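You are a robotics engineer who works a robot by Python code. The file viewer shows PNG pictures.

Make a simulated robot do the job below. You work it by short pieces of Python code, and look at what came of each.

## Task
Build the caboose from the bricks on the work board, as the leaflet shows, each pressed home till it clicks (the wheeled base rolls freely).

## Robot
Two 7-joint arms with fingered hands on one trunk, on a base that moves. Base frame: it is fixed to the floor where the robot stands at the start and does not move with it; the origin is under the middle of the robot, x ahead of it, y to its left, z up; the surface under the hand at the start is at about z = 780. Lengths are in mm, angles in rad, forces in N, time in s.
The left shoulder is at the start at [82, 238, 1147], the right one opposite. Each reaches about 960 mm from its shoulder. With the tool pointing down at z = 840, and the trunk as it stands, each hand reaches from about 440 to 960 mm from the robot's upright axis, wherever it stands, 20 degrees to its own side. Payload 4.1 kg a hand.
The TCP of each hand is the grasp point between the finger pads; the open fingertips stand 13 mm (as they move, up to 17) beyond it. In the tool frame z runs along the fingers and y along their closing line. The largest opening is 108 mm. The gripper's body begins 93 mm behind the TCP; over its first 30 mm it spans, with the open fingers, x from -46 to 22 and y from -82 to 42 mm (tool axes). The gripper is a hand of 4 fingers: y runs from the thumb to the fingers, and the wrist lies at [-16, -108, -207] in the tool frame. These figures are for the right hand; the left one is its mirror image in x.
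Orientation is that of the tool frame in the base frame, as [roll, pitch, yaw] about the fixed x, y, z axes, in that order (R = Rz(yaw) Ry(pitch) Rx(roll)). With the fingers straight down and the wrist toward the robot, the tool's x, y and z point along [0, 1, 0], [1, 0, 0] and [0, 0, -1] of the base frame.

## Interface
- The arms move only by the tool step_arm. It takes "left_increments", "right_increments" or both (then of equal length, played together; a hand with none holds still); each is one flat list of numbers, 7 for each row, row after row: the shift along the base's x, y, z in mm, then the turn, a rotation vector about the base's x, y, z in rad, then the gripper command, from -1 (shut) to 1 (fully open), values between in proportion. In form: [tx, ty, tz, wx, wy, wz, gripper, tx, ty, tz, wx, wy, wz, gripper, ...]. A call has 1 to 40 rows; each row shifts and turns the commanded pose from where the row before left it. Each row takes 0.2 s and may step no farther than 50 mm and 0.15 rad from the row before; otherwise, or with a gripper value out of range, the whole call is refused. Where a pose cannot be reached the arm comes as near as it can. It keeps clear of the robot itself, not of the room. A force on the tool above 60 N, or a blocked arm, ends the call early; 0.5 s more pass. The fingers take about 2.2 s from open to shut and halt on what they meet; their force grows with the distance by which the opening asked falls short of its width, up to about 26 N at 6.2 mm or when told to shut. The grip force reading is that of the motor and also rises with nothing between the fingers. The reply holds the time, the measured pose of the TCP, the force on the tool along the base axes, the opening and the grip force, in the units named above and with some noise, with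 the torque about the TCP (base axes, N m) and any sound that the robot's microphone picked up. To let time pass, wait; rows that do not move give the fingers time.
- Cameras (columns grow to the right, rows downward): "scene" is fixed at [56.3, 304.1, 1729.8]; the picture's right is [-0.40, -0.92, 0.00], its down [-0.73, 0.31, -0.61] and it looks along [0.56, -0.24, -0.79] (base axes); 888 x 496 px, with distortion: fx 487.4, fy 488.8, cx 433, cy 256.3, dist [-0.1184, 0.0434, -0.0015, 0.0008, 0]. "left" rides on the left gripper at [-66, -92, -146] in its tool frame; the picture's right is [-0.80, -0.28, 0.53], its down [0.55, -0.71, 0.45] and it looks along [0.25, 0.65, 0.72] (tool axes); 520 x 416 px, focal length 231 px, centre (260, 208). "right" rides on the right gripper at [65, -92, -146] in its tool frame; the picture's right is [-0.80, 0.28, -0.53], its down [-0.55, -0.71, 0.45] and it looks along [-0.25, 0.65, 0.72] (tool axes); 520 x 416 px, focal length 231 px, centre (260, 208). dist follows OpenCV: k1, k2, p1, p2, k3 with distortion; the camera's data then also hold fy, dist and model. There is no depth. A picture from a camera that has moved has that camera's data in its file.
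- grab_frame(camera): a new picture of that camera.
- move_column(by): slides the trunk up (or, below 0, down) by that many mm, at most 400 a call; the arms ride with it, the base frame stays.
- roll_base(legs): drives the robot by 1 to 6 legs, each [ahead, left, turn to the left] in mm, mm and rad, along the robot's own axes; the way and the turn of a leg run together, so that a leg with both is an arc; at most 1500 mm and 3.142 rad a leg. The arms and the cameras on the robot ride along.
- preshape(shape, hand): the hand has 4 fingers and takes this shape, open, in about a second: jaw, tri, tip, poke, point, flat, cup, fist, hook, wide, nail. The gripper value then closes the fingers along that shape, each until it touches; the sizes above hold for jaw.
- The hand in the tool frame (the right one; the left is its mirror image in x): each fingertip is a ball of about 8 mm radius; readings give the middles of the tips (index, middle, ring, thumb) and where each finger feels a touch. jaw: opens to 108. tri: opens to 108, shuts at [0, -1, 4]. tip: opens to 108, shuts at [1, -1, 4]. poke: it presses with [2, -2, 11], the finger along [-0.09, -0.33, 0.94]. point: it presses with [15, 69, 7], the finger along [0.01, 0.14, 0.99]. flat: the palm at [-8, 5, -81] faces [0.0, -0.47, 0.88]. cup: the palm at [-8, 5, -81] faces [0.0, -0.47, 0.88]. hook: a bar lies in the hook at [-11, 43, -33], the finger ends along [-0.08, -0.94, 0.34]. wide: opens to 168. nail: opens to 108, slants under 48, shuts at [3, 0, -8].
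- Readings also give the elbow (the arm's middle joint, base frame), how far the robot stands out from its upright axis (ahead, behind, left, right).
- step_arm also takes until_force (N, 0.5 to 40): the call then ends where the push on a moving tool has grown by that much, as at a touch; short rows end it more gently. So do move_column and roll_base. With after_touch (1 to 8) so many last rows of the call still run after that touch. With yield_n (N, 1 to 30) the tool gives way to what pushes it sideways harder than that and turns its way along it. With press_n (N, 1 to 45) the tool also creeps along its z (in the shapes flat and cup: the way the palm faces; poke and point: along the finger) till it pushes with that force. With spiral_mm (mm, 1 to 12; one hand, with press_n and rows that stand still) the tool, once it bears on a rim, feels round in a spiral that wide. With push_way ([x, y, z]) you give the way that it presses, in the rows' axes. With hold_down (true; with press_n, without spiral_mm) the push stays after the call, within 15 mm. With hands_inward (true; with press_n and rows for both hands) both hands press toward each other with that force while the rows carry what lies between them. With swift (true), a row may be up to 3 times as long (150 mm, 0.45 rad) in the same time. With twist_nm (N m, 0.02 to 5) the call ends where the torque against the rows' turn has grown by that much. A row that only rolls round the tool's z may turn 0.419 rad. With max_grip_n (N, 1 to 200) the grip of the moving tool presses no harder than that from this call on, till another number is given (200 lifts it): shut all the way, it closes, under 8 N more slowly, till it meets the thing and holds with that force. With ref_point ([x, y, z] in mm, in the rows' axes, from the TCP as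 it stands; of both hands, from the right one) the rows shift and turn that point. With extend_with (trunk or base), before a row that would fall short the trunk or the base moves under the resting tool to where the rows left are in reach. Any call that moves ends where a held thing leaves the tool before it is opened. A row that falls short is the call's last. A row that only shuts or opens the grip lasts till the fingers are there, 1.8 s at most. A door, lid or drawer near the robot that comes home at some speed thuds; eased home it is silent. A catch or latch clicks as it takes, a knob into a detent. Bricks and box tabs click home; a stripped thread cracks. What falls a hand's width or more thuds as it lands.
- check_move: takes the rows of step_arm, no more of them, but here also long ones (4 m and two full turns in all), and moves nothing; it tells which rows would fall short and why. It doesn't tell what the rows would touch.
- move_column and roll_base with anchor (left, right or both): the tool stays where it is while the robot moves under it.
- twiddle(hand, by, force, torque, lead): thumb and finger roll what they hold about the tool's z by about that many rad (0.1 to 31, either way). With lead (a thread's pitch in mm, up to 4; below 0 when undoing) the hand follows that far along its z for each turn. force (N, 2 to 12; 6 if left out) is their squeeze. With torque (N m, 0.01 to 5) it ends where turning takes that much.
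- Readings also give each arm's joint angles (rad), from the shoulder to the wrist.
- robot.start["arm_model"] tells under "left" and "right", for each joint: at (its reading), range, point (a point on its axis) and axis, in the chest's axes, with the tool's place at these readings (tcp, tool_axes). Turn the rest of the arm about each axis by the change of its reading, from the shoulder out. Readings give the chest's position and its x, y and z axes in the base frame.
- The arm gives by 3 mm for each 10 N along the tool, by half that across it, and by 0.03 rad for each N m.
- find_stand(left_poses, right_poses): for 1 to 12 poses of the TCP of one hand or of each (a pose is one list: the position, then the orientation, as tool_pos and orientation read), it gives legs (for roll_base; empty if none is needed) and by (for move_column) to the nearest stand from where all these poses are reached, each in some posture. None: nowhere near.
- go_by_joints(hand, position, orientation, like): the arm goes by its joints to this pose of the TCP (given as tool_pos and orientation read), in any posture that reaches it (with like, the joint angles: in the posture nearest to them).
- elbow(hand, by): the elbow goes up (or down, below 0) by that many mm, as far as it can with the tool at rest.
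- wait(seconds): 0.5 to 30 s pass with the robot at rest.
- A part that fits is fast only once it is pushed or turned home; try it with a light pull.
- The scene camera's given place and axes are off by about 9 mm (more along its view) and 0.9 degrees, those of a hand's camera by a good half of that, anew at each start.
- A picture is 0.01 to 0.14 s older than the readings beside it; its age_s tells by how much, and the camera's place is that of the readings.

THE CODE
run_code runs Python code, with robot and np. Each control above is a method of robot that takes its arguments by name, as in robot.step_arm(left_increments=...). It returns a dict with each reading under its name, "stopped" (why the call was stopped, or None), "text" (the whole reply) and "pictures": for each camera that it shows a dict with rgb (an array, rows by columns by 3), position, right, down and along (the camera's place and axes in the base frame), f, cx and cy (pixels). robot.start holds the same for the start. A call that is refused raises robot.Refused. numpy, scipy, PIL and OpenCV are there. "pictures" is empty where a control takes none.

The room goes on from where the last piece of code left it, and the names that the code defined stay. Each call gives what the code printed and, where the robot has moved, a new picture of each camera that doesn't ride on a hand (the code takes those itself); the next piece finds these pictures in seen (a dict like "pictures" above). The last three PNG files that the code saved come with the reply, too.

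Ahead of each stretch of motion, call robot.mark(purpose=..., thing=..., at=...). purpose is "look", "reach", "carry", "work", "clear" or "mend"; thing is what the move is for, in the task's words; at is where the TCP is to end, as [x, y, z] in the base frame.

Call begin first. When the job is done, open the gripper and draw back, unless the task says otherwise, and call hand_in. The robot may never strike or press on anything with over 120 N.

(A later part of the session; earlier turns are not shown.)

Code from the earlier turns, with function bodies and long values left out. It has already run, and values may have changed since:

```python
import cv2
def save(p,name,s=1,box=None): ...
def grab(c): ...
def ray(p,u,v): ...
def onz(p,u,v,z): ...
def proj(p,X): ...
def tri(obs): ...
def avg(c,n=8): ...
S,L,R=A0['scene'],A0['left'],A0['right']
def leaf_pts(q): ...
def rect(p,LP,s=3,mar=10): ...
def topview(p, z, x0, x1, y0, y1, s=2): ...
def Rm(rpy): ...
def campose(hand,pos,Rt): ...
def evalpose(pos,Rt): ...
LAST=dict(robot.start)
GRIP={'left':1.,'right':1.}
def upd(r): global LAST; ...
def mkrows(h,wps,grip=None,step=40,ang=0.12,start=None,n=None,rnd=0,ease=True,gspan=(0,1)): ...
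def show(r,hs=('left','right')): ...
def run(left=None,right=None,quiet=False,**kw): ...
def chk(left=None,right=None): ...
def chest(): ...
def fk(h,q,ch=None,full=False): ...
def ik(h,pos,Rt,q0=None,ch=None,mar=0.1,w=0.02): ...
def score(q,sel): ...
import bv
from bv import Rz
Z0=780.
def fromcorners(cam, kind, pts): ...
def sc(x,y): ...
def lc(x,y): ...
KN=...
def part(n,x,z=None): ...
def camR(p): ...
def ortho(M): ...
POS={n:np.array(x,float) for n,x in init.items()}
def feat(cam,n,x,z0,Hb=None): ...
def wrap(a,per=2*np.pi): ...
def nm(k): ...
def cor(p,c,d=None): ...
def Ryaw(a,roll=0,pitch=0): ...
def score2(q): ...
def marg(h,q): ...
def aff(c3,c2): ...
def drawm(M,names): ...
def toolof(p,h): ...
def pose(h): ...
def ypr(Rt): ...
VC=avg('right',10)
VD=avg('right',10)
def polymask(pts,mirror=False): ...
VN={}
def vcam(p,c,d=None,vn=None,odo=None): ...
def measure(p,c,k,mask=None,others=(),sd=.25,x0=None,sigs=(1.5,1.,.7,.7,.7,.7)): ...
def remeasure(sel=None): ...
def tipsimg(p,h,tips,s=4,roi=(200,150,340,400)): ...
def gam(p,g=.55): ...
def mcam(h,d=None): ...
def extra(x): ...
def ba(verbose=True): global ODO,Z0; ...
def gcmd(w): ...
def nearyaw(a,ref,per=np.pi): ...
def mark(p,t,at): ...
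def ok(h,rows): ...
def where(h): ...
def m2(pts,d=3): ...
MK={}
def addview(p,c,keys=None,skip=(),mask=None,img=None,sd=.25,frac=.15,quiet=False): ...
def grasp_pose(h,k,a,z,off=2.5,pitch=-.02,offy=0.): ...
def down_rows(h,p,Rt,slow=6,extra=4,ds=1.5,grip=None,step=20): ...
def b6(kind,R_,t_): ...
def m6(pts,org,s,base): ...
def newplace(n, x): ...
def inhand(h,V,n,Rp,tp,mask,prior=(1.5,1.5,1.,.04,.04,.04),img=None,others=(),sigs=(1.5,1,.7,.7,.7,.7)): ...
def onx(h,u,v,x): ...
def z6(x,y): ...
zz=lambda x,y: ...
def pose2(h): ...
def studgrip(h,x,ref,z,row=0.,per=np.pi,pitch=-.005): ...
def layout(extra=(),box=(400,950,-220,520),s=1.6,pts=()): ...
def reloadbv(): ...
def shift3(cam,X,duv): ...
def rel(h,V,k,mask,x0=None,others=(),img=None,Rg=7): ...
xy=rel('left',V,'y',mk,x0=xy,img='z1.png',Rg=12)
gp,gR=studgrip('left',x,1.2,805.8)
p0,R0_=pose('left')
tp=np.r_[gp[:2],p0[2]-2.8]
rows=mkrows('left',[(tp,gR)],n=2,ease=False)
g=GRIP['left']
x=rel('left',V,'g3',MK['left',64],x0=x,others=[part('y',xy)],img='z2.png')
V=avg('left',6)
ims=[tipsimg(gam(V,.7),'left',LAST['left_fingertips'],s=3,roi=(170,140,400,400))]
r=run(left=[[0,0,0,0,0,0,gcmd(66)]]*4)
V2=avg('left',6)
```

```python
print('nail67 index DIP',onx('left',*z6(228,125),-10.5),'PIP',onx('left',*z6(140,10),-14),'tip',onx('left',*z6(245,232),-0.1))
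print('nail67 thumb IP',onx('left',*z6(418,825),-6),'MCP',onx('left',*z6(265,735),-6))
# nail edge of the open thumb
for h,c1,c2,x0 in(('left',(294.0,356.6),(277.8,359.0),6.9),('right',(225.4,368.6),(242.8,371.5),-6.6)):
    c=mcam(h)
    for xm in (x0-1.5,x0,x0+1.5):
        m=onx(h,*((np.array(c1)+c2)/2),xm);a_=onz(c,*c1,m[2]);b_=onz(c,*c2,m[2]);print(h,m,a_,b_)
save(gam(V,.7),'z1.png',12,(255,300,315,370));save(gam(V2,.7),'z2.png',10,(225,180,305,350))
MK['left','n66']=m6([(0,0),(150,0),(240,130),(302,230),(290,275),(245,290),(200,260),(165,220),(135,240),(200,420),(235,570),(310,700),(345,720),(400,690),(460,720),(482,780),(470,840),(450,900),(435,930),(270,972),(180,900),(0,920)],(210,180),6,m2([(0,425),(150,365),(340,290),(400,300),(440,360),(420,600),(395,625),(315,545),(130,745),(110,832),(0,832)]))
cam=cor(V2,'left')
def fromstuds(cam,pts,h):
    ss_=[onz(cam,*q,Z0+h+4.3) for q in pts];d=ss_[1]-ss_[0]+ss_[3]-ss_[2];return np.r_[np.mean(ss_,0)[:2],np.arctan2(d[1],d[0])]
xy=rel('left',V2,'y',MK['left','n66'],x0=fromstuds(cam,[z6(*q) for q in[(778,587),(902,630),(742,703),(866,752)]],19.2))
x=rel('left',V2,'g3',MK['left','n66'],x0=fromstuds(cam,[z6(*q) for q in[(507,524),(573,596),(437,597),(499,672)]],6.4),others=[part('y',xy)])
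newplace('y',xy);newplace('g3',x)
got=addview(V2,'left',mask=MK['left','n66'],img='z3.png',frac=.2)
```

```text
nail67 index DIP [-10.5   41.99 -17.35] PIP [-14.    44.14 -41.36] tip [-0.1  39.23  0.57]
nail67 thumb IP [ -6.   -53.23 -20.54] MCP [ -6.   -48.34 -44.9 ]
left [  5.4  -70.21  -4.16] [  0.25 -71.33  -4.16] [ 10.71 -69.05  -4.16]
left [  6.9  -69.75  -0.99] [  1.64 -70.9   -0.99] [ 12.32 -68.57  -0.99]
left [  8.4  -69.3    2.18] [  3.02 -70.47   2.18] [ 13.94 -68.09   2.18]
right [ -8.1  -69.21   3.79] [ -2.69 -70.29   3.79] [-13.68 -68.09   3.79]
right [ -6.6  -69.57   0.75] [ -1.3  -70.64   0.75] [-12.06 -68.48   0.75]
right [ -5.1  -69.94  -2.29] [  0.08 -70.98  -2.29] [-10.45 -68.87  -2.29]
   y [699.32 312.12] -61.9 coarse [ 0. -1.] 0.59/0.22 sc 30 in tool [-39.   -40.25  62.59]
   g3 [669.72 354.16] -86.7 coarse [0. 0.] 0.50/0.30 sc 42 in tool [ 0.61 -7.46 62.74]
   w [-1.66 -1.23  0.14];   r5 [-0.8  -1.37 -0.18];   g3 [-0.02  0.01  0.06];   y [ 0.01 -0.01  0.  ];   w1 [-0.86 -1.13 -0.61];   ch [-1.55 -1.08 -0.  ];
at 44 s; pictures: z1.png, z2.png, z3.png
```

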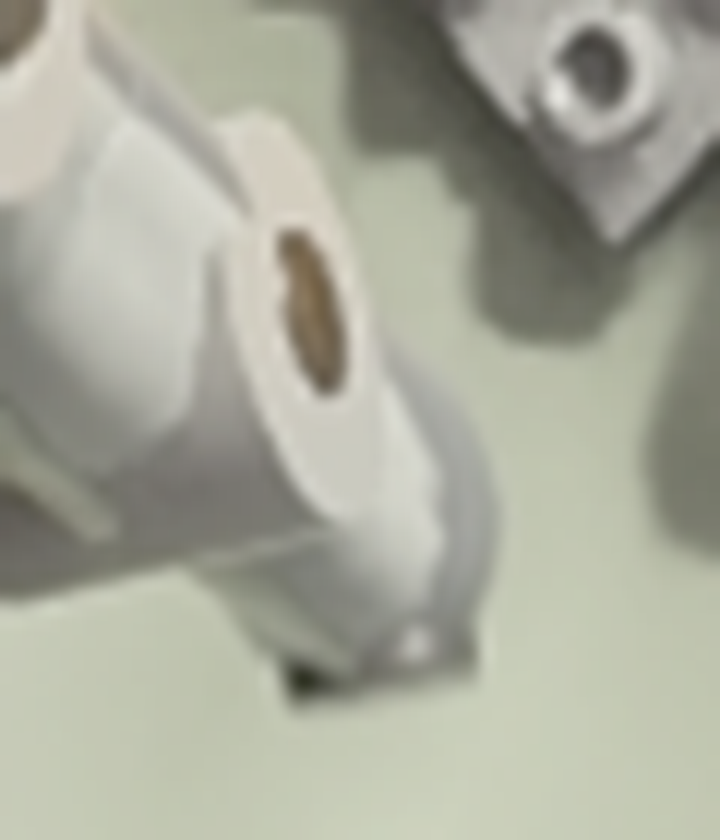

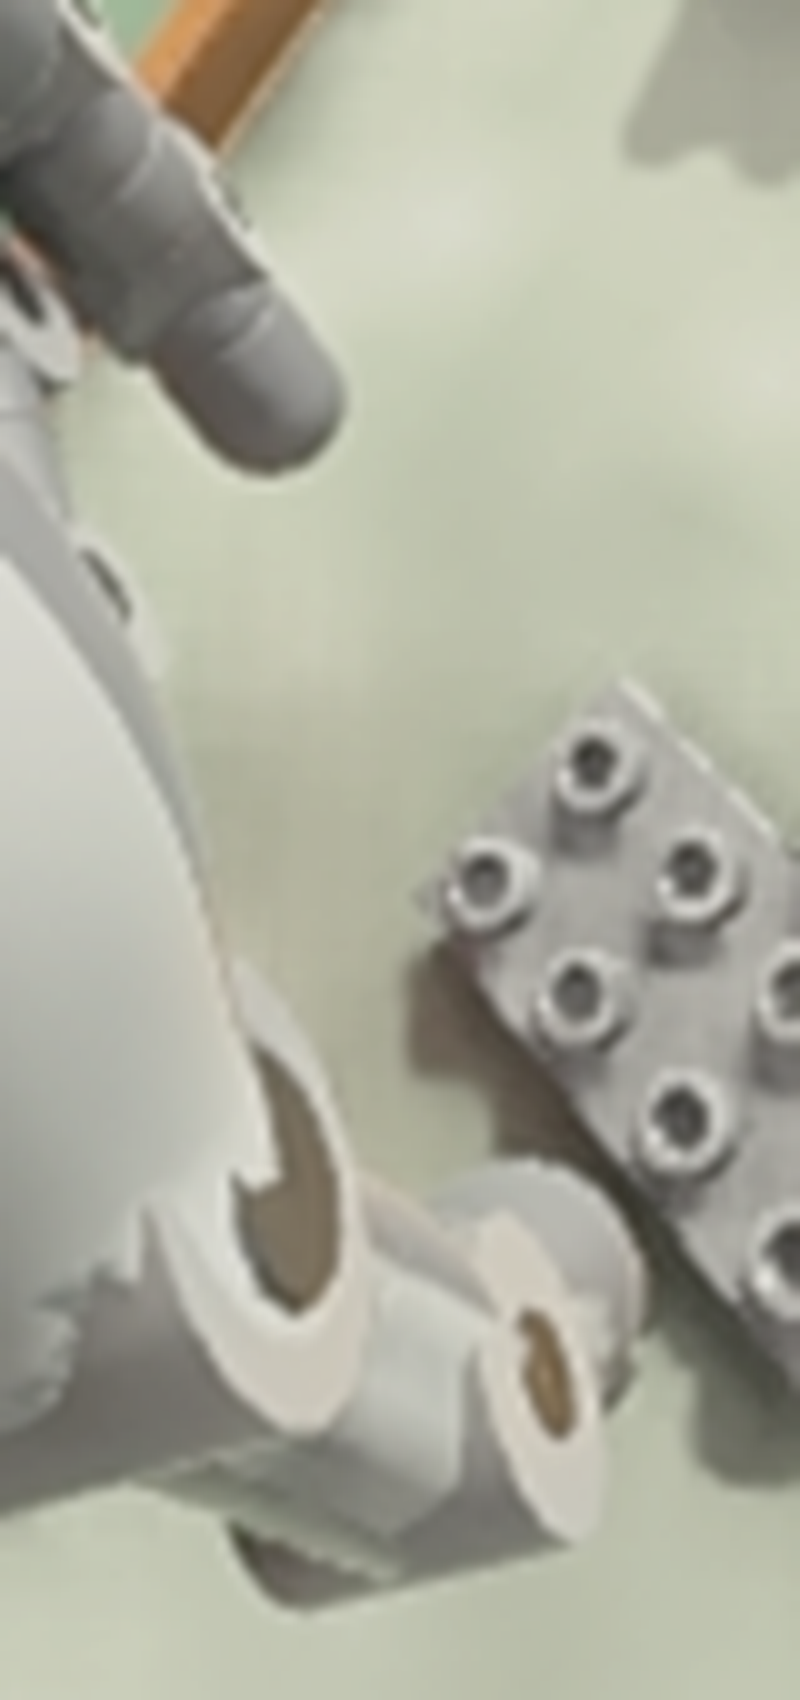

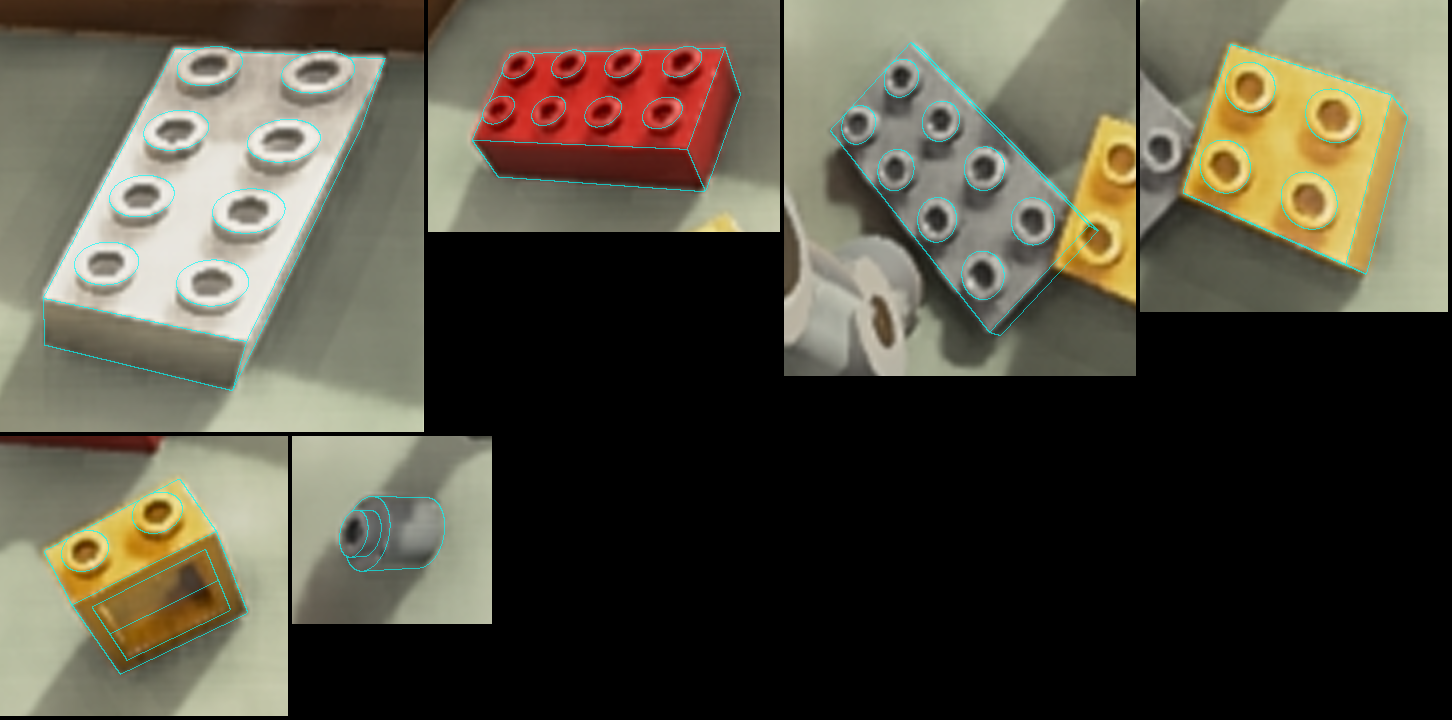

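```python
NV={66:V2};ims=[]
for w in (56,48):
    r=run(left=[[0,0,0,0,0,0,gcmd(w)]]*3,quiet=True);print(w,r['left_grip_width'],r['left_fingertips'])
    NV[w]=avg('left',8);ims.append(tipsimg(gam(NV[w],.7),'left',LAST['left_fingertips'],s=8,roi=(215,175,305,345)))
save(bv.tile(ims),'z1.png')
```

```text
56 55.6 [[0.3, 33.9, -2.5], [9.9, -4.5, -52.6], [27.1, -8.2, -59.6], [1.7, -33.9, -4.8]]
48 48.3 [[1.0, 32.4, -8.1], [10.2, -3.8, -50.4], [27.1, -8.2, -59.6], [2.6, -32.0, -9.0]]
at 47 s; pictures: scene, z1.png
```

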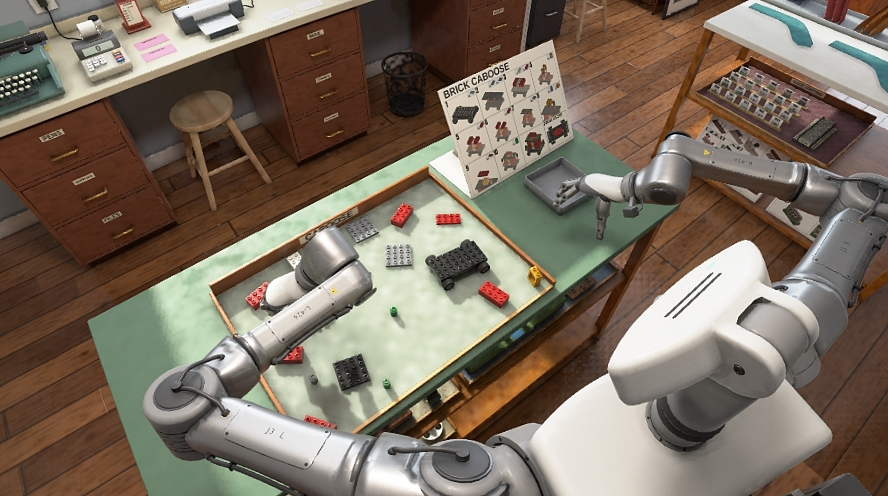

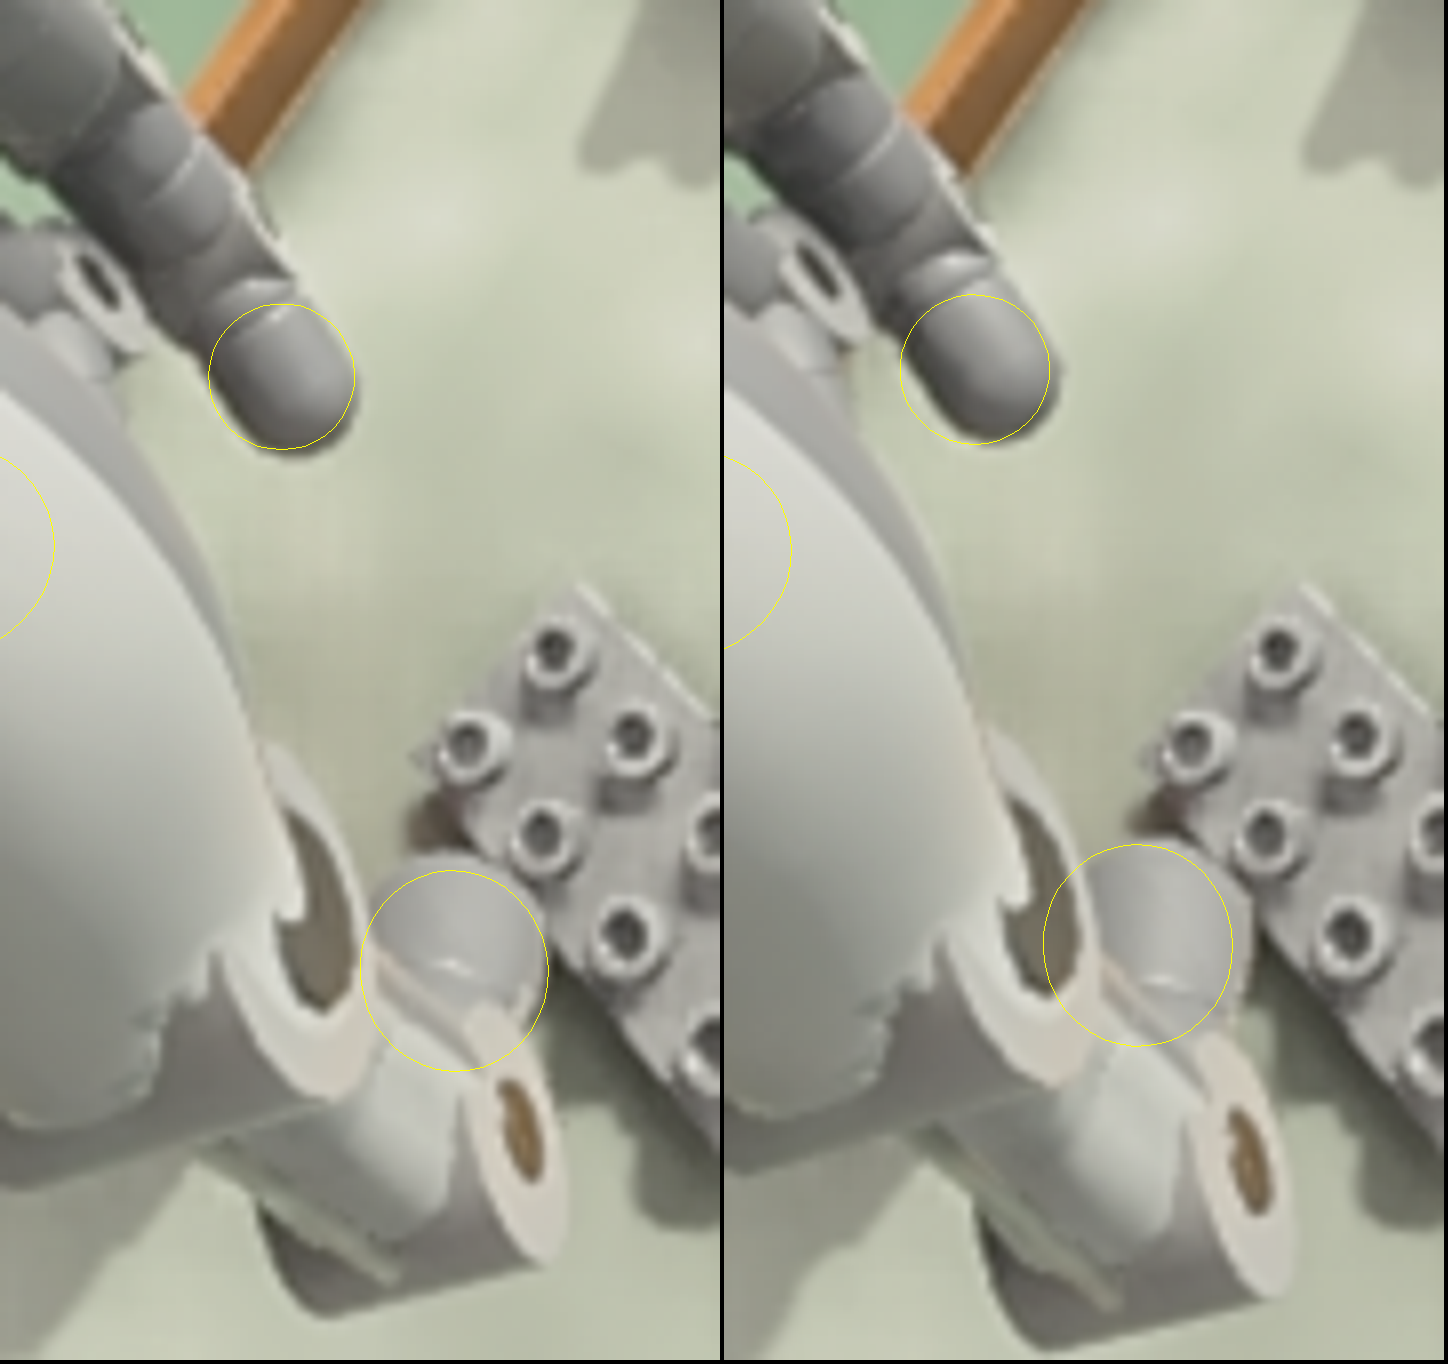

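```python
MK['left','n56']=m6([(0,0),(130,0),(250,170),(300,270),(365,380),(350,440),(290,465),(235,430),(200,370),(130,380),(270,740),(365,890),(410,850),(480,845),(545,900),(553,990),(570,1180),(560,1265),(320,1325),(200,1170),(0,1195)],(215,175),8,m2([(0,425),(150,365),(340,290),(400,300),(440,360),(420,600),(395,625),(315,545),(130,745),(110,832),(0,832)]))
MK['left','n56']=cv2.dilate(MK['left','n56'],np.ones((3,3),np.uint8))
def nailgrip(h,x,ref,z,row=0.,per=np.pi,pitch=-.012):
    """pinch line along the piece's axis nearest to ref, 'row' mm to the left of its centre"""
    sg=1 if h=='left' else -1
    ax=nearyaw(x[2],ref,per);Rt=Ryaw(ax+sg*.02,pitch=pitch)
    p=np.r_[x[:2],0]+Rz(ax)@np.array([0,row,0])-Rt[:,0]*1.5*sg;p[2]=z
    return p,Rt
gp,gR=nailgrip('left',x,1.5,810,row=7.5);print(gp,ypr(gR))
rows=mkrows('left',[(gp+[0,0,16],gR),(gp,gR)],grip=gcmd(58),n=7,gspan=(0,.2))
if ok('left',np.r_[rows,[[0,0,-12,0,0,0,0]]]):
    r=run(left=rows);where('left')
    V=avg('left',6);x=rel('left',V,'g3',MK['left','n56'],x0=x,others=[part('y',xy)],img='z2.png');save(tipsimg(gam(V,.7),'left',LAST['left_fingertips'],s=6,roi=(210,170,380,380)),'z1.png')
```

```text
[663.72 353.84 810.  ] [94.49  0.   -0.69]
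t 48.3 stopped: None
  left pos [662.9, 354.5, 809.0] ori [3.129, 0.0, -3.061] F [-0.2, 0.6, -0.3] T [-0.03, 0.03, -0.02] w 58.4 gf 0.1
   left joints allow a turn about the tool's z of : [2.269, -0.175]
  cam-tool [661.99 354.07 809.33] ypr [94.66 -0.04 -0.78] tips [[0.3, 37.8, -1.9], [10.2, -3.8, -50.4], [27.1, -8.2, -59.6], [3.0, -37.0, -3.9]] q [1.148, 1.031, -1.426, 1.911, 1.131, -1.887, 2.796]
   g3 [669.28 355.2 ] -86.6 coarse [-1. -1.] 0.49/0.27 sc 42 in tool [-7.35  0.26 20.36]
at 48 s; pictures: scene, z2.png, z1.png
```

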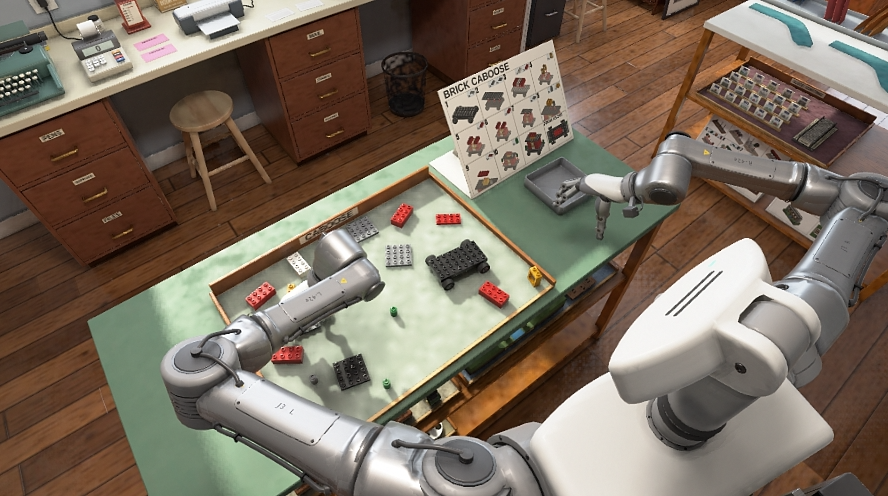

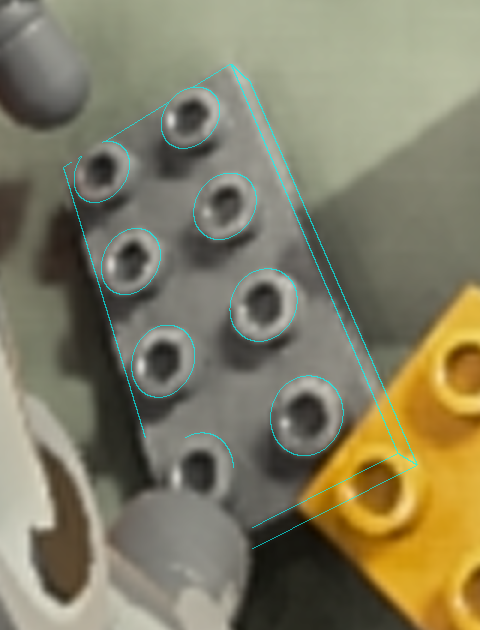

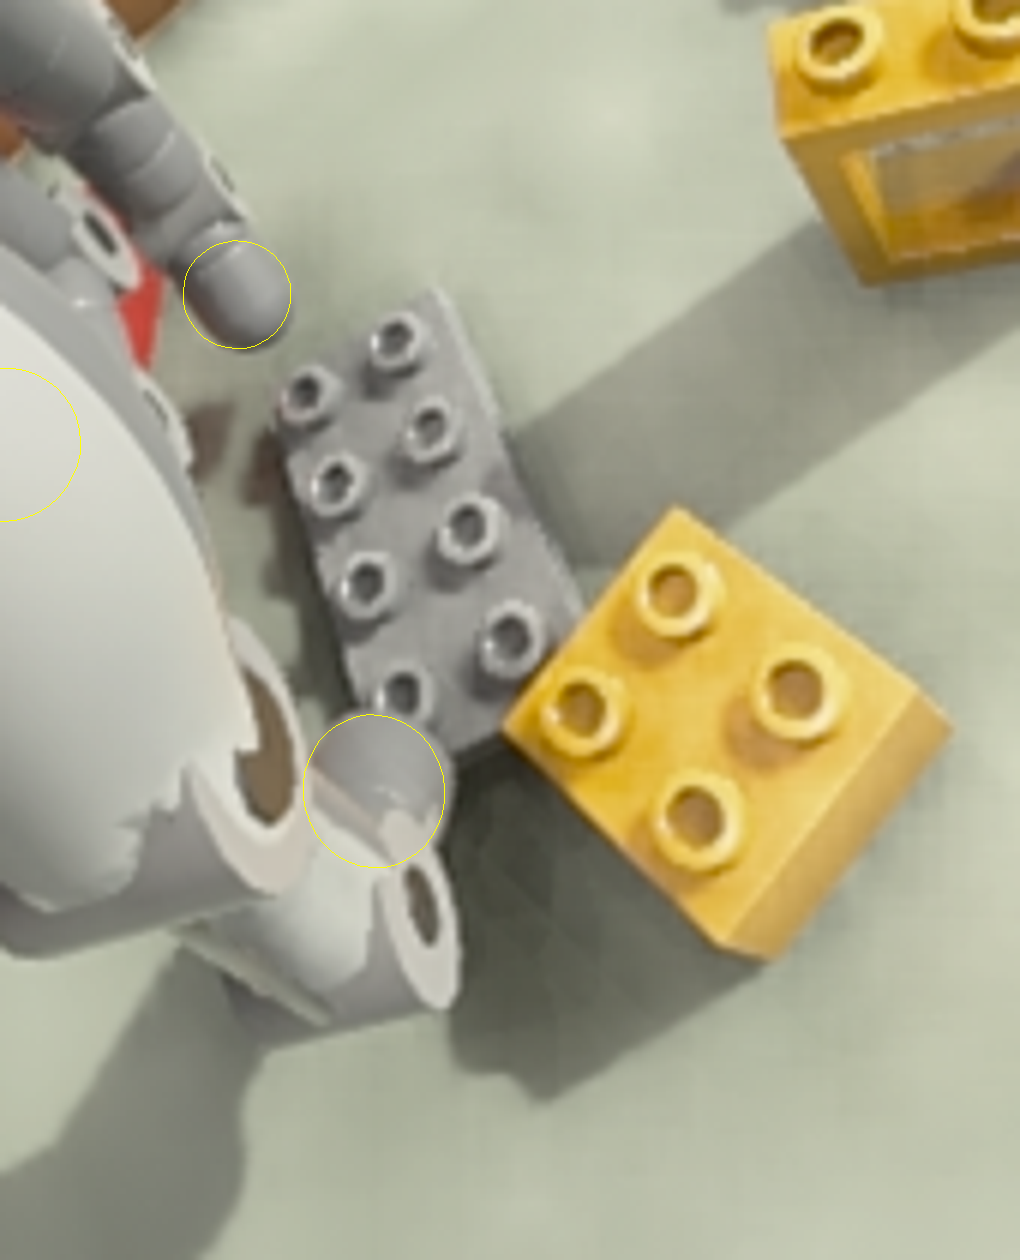

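```python
g=GRIP['left']
r=run(left=[[0,0,-3,0,0,0,g]]*2+[[0,0,-2,0,0,0,g]]*4,until_force=2);where('left');print(r['text'][:120])
V=avg('left',6);k_,R_,t_=part('g3',x);H0=inhand('left',V,'g3',R_,t_,MK['left','n56'],others=[part('y',xy)],img='z2.png');save(tipsimg(gam(V,.7),'left',LAST['left_fingertips'],s=6,roi=(210,170,380,380)),'z1.png')
```

```text
t 49.9 stopped: None
  left pos [662.8, 353.2, 799.0] ori [3.13, 0.002, -3.061] F [-1.3, -1.5, 8.0] T [-0.1, -0.01, -0.04] w 58.4 gf 0.2
   left joints allow a turn about the tool's z of : [2.443, -0.349]
  cam-tool [662.59 352.33 797.19] ypr [94.71 -0.09 -0.55] tips [[0.3, 37.8, -1.9], [10.2, -3.8, -50.4], [27.1, -8.2, -59.6], [2.9, -38.1, -3.7]] q [1.152, 1.025, -1.452, 1.899, 1.126, -1.859, 2.801]
time: 49.9
left_tool_pos: [662.8, 353.2, 799.0]
left_orientation: [3.13, 0.002, -3.061]
left_wrist_force: [-1.3, -1.5, 8
  fit g3 d [-0.3  -0.6  -2.28  0.87  1.61 -0.23] sd [0.16 0.22 0.31 0.36 0.49 0.23] sc 38 in tool [-6.65  1.75 10.53]
at 50 s; pictures: scene, z2.png, z1.png
```

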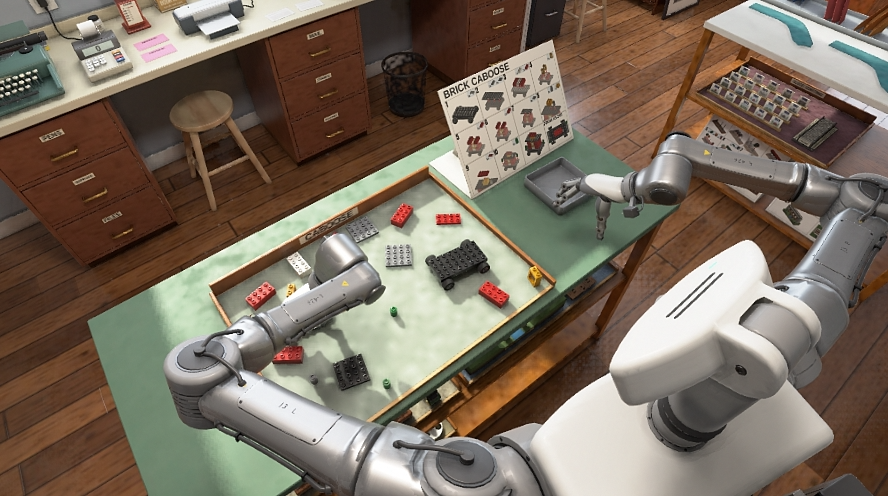

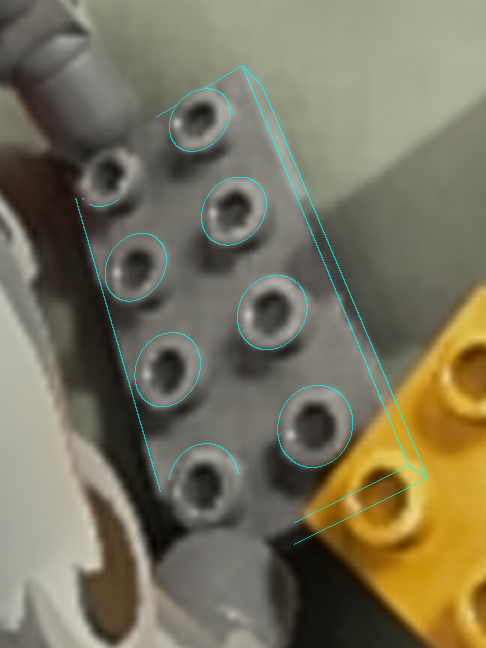

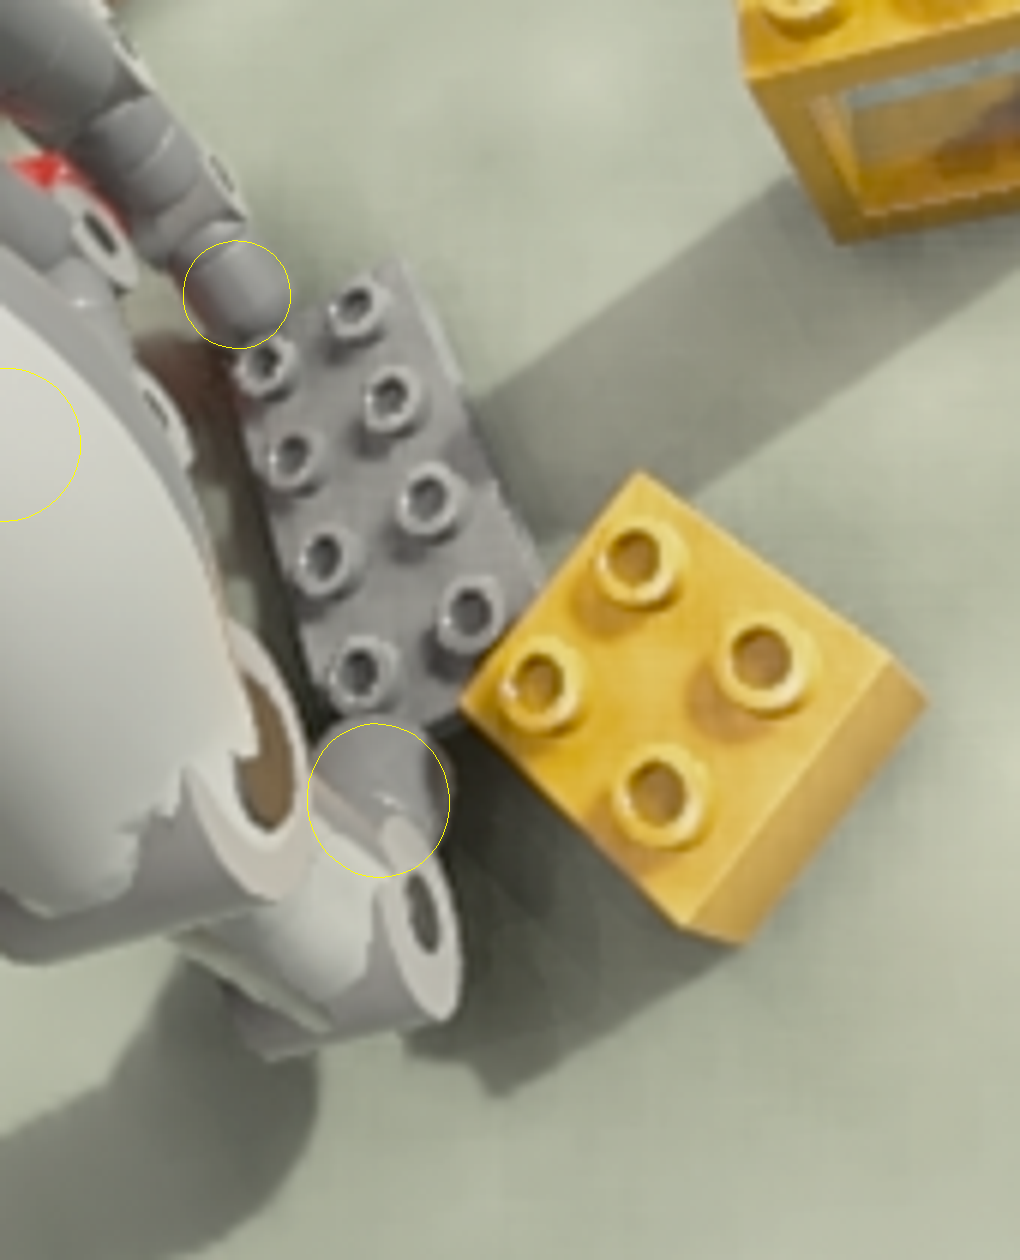

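```python
r=run(left=[[0,0,0,0,0,0,-1]]*4,max_grip_n=10);where('left')
V=avg('left',6);save(tipsimg(gam(V,.7),'left',LAST['left_fingertips'],s=6,roi=(210,170,380,380)),'z1.png')
H1=inhand('left',V,'g3',R_,t_+[-.3,-.6,-2],MK['left','n56'],others=[part('y',xy)],img='z2.png')
```

```text
t 51.3 stopped: None
  left pos [664.4, 354.3, 796.4] ori [3.13, 0.002, -3.061] F [-1.0, -0.4, 1.8] T [-0.04, -0.01, 0.01] w 39.7 gf 9.5
   left_mean force : [-0.32, -0.53, 4.38]
   right_mean force : [-0.05, 0.01, -0.24]
   left joints allow a turn about the tool's z of : [2.443, -0.349]
  cam-tool [663.14 353.65 795.11] ypr [94.73 -0.09 -0.69] tips [[-0.2, 24.9, -9.8], [10.5, -4.0, -57.1], [26.9, -8.2, -65.3], [1.3, -28.2, -8.1]] q [1.15, 1.023, -1.456, 1.895, 1.122, -1.859, 2.803]
  fit g3 d [-0.72  0.25 -0.76 -2.97 -5.28 -1.14] sd [0.37 0.52 0.67 0.99 1.01 0.67] sc 53 in tool [-5.18  0.68  8.91]
at 51 s; pictures: scene, z1.png, z2.png
```

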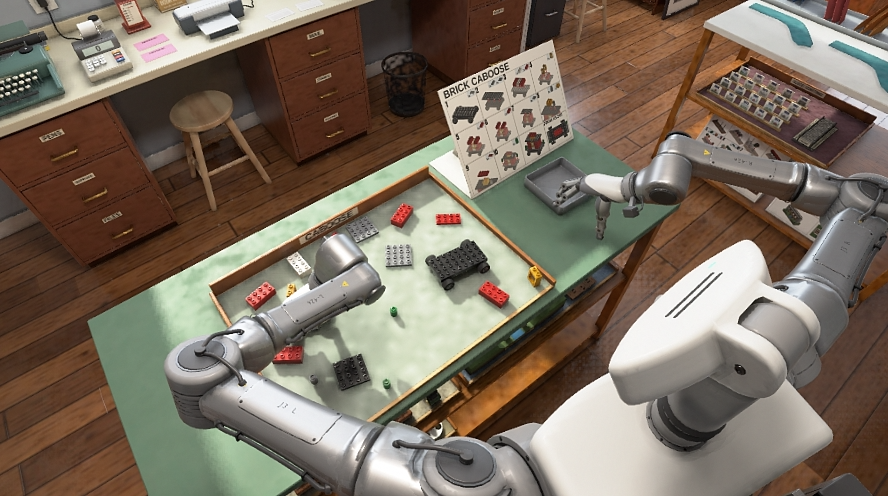

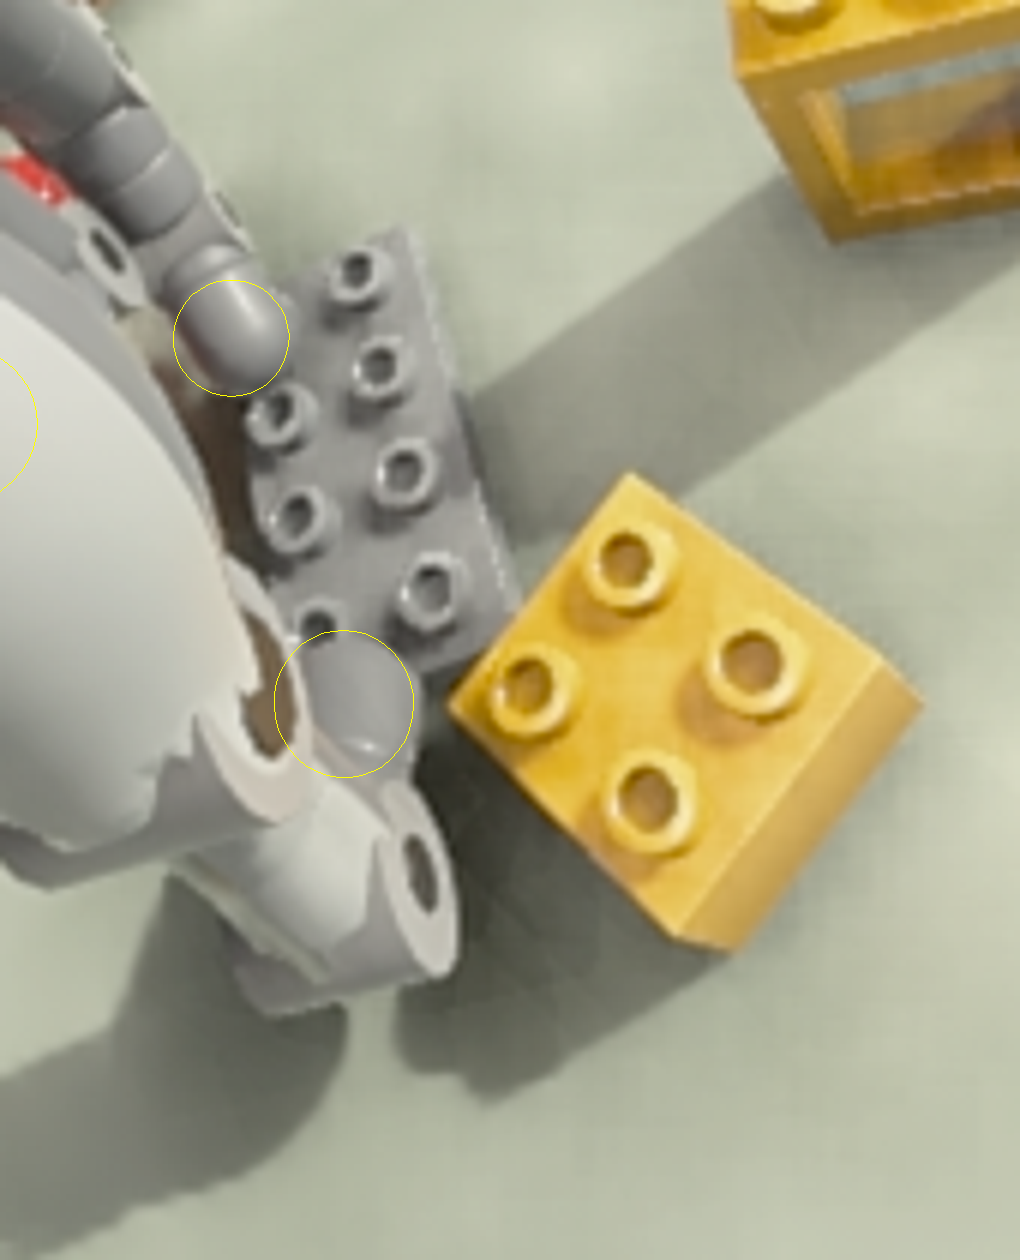

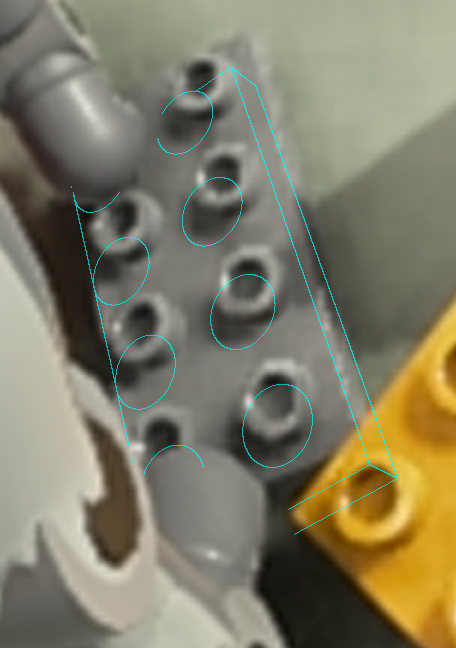

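```python
MK['left','n40']=m6([(0,0),(130,0),(255,250),(295,330),(285,380),(245,400),(215,390),(230,550),(275,595),(300,640),(360,630),(420,680),(420,780),(460,900),(450,980),(270,1020),(170,870),(0,890)],(210,170),6,m2([(0,425),(150,365),(340,290),(400,300),(440,360),(420,600),(395,625),(315,545),(130,745),(110,832),(0,832)]))
cam=cor(V,'left');z7=lambda x,y:(210+(x+.5)/6-.5,170+(y+.5)/6-.5)
x_=fromstuds(cam,[z7(*q) for q in[(378,368),(402,472),(275,415),(295,518)]],6.4)
k_,R_,t_=part('g3',x_);H1=inhand('left',V,'g3',R_,t_,MK['left','n40'],others=[part('y',xy)],img='z2.png',prior=(4,4,4,.15,.15,.1),sigs=(1,1,.7,.7,.7,.7,.7,.7));print(H1[0])
print('studs in tool',np.array([H1[0]@[i,j,10.7]+H1[1] for i in(-24,-8,8,24) for j in(-8,8)]))
# plate thickness from low views
K0=dict(bv.KIND)
for p,c,k in [(VD,'right','g2'),(VC,'right','g2'),(VC,'right','k1'),(R,'right','k1'),(VD,'right','rp'),(VD,'right','g1'),(VC,'right','r3'),(VD,'right','r1')]:
    cm=vcam(p,c,vn=VN.get(id(p)));kd=KN[k]
    def build(x,k=k,kd=kd):
        bv.KIND[kd]=K0[kd][:2]+(x[3],);return [part(k,x[:3],Z0+K0[kd][2]-x[3])]
    f=bv.fit(cm,build,np.r_[POS[k],K0[kd][2]],[.4,.4,.01,.5],sigs=(.8,.7,.7,.7,.7,.7));print(k,f['x'][3].round(2),f['sd'][3].round(2));bv.KIND.update(K0)
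```

```text
fit g3 d [-1.18  2.15 -2.5   0.75  2.28 -0.57] sd [0.17 0.22 0.3  0.34 0.52 0.24] sc 43 in tool [-6.53  6.65  8.72]
[[ 0.14 -0.99 -0.04]
 [-0.99 -0.14 -0.  ]
 [-0.    0.04 -1.  ]]
studs in tool [[ -2.4   31.48  -2.27]
 [-18.23  29.24  -1.62]
 [ -0.16  15.64  -2.29]
 [-15.99  13.4   -1.64]
 [  2.07  -0.21  -2.31]
 [-13.76  -2.44  -1.66]
 [  4.31 -16.05  -2.32]
 [-11.52 -18.28  -1.68]]
g2 5.92 0.21
g2 6.0 0.3
k1 5.04 0.13
k1 5.38 0.28
rp 6.46 0.31
g1 5.41 0.23
r3 18.97 0.23
r1 18.65 0.17
at 51 s; pictures: z2.png
```

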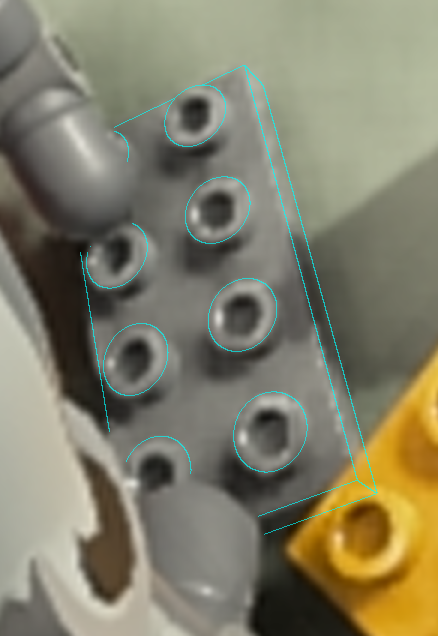

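```python
mark('carry','grey 2x4 plate',[684,-23,845])
r=run(left=[[0,0,4,0,0,0,-1],[0,0,6,0,0,0,-1],[0,0,8,0,0,0,-1],[0,0,8,0,0,0,-1]]);where('left')
V=avg('left',6);save(tipsimg(gam(V,.7),'left',LAST['left_fingertips'],s=6,roi=(210,170,380,380)),'z1.png')
p_,Rt=pose('left')
H2=inhand('left',V,'g3',Rt@H1[0],p_+Rt@H1[1],MK['left','n40'],img='z2.png',prior=(4,4,4,.15,.15,.1));print(H2[0])
```

```text
t 52.6 stopped: None
  left pos [663.5, 354.4, 820.5] ori [3.13, 0.002, -3.061] F [0.3, 0.3, 0.5] T [-0.01, 0.01, -0.01] w 6.9 gf 0.0
   left_touch : [[-1.3, 15.7, 1.3], None, None, [2.1, -18.0, -0.5]]
   left joints allow a turn about the tool's z of : [2.269, -0.175]
  cam-tool [661.47 353.54 820.84] ypr [94.74  0.01 -0.7 ] tips [[-3.5, 14.4, -5.0], [9.4, -4.8, -50.8], [26.8, -8.7, -60.0], [-1.1, -15.5, -6.6]] q [1.175, 1.049, -1.428, 1.93, 1.157, -1.895, 2.798]
  fit g3 d [ 0.37 -3.02  0.16 -5.15  7.8  -2.53] sd [0.17 0.26 0.38 0.45 0.74 0.27] sc 43 in tool [-6.65  3.61  8.52]
[[ 0.18 -0.97 -0.18]
 [-0.98 -0.19  0.07]
 [-0.1   0.17 -0.98]]
at 53 s; pictures: scene, z1.png, z2.png
```

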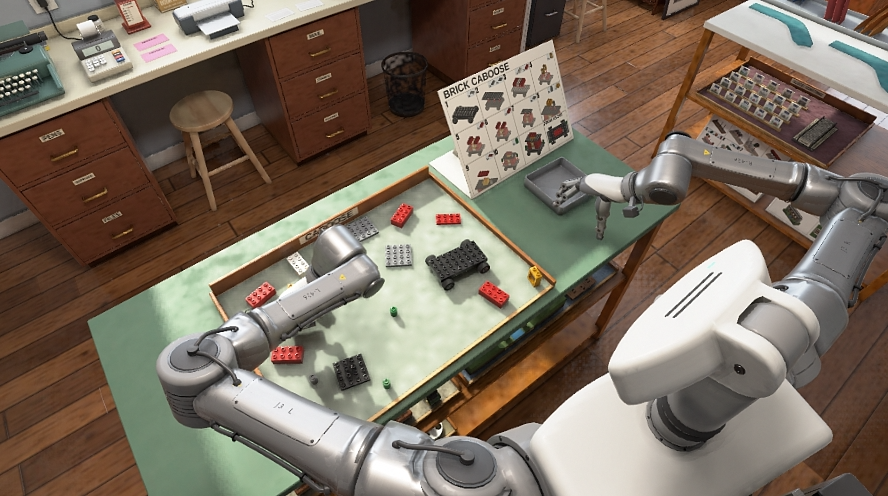

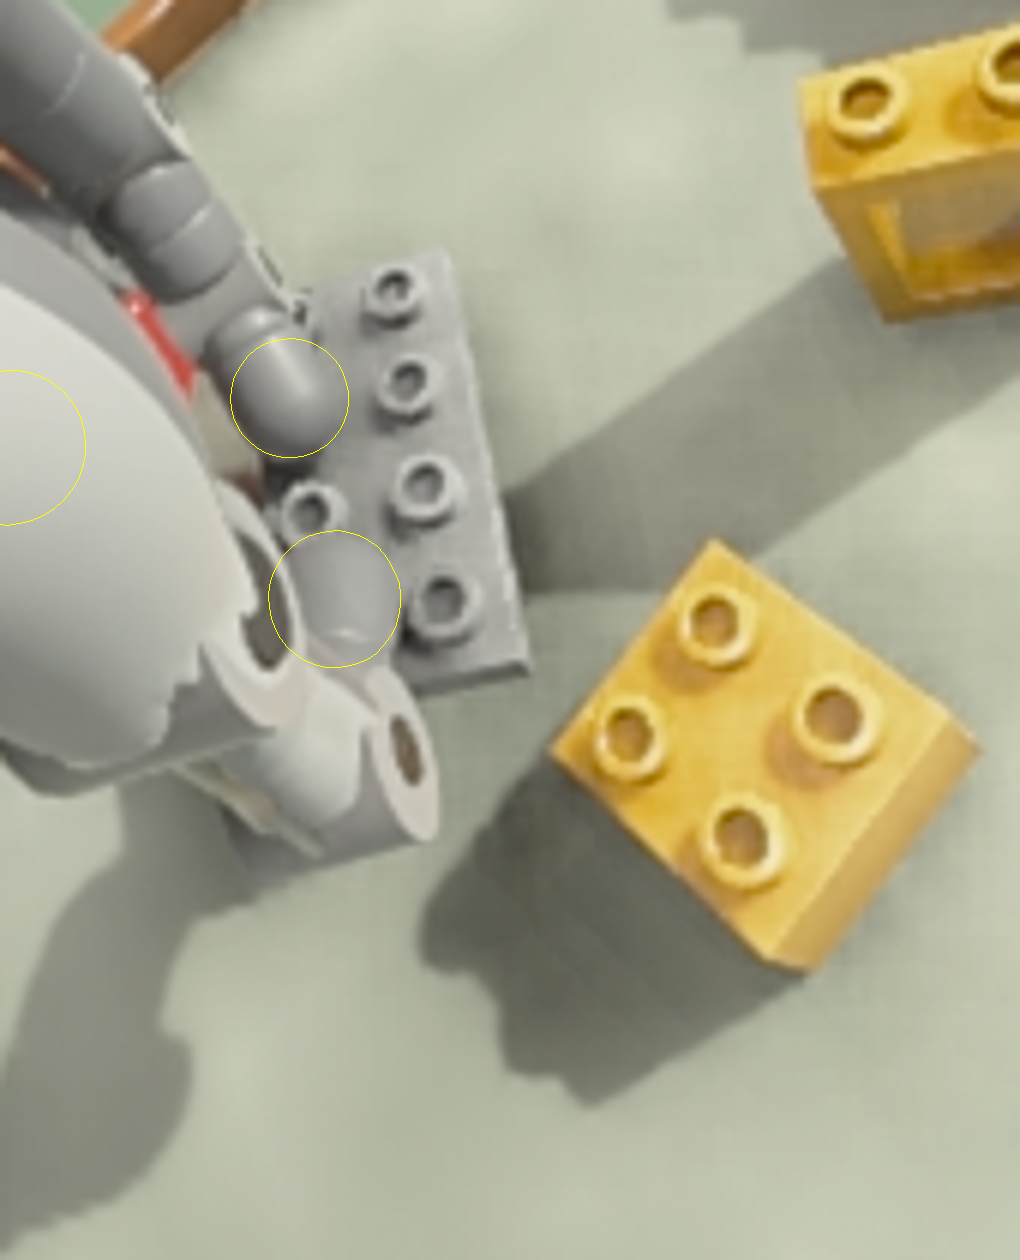

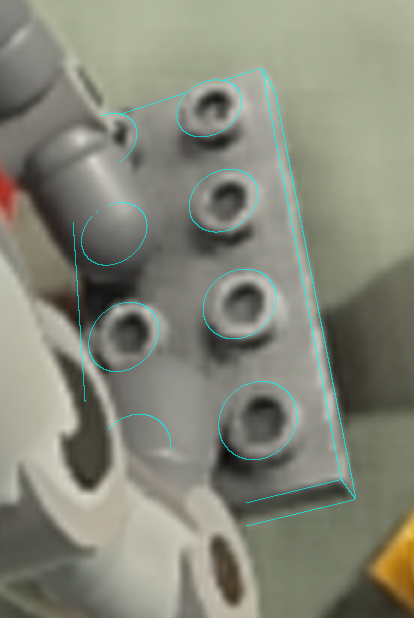

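```python
r=upd(robot.wait(seconds=1.0));show(r,['left']);where('left')
V=avg('left',6);save(tipsimg(gam(V,.7),'left',LAST['left_fingertips'],s=6,roi=(210,170,380,380)),'z1.png')
MK['left','n15']=m6([(0,0),(130,30),(300,290),(352,380),(340,440),(295,465),(245,450),(215,470),(285,560),(330,528),(385,550),(405,620),(400,670),(445,800),(430,845),(250,890),(170,770),(0,800)],(210,170),6,m2([(0,425),(150,365),(340,290),(400,300),(440,360),(420,600),(395,625),(315,545),(130,745),(110,832),(0,832)]))
p_,Rt=pose('left')
H3=inhand('left',V,'g3',Rt@H2[0],p_+Rt@H2[1],MK['left','n15'],img='z2.png',prior=(4,4,4,.15,.15,.1),sigs=(1,1,1,.7,.7,.7,.7,.7));print(H3[0])
print('studs in tool',np.array([H3[0]@[i,j,10.7]+H3[1] for i in(-24,-8,8,24) for j in(-8,8)]))
```

```text
t 53.6 stopped: None
  left pos [663.5, 354.4, 820.3] ori [3.129, 0.002, -3.061] F [0.7, 0.0, -1.3] T [0.0, 0.01, 0.01] w 0.1 gf 9.7
   left_mean force : [0.1, -0.21, -0.26]
   right_mean force : [0.15, -0.01, 0.14]
  cam-tool [661.59 353.55 820.58] ypr [94.75  0.03 -0.71] tips [[-4.5, 4.7, -8.6], [9.2, -3.9, -55.9], [27.3, -8.1, -64.8], [-2.1, -7.4, -9.0]] q [1.175, 1.047, -1.428, 1.929, 1.157, -1.895, 2.798]
  fit g3 d [-0.45  0.63 -0.07 -5.76 -6.82  4.02] sd [0.36 0.57 0.81 0.72 1.48 0.53] sc 41 in tool [-6.25  4.27  8.6 ]
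[[ 0.12 -0.99 -0.07]
 [-0.97 -0.13  0.19]
 [-0.19  0.04 -0.98]]
studs in tool [[ -2.01  30.69   2.39]
 [-17.85  28.54   3.06]
 [ -0.03  15.11  -0.69]
 [-15.87  12.97  -0.02]
 [  1.95  -0.46  -3.76]
 [-13.89  -2.61  -3.1 ]
 [  3.93 -16.04  -6.84]
 [-11.91 -18.18  -6.17]]
at 54 s; pictures: scene, z1.png, z2.png
```

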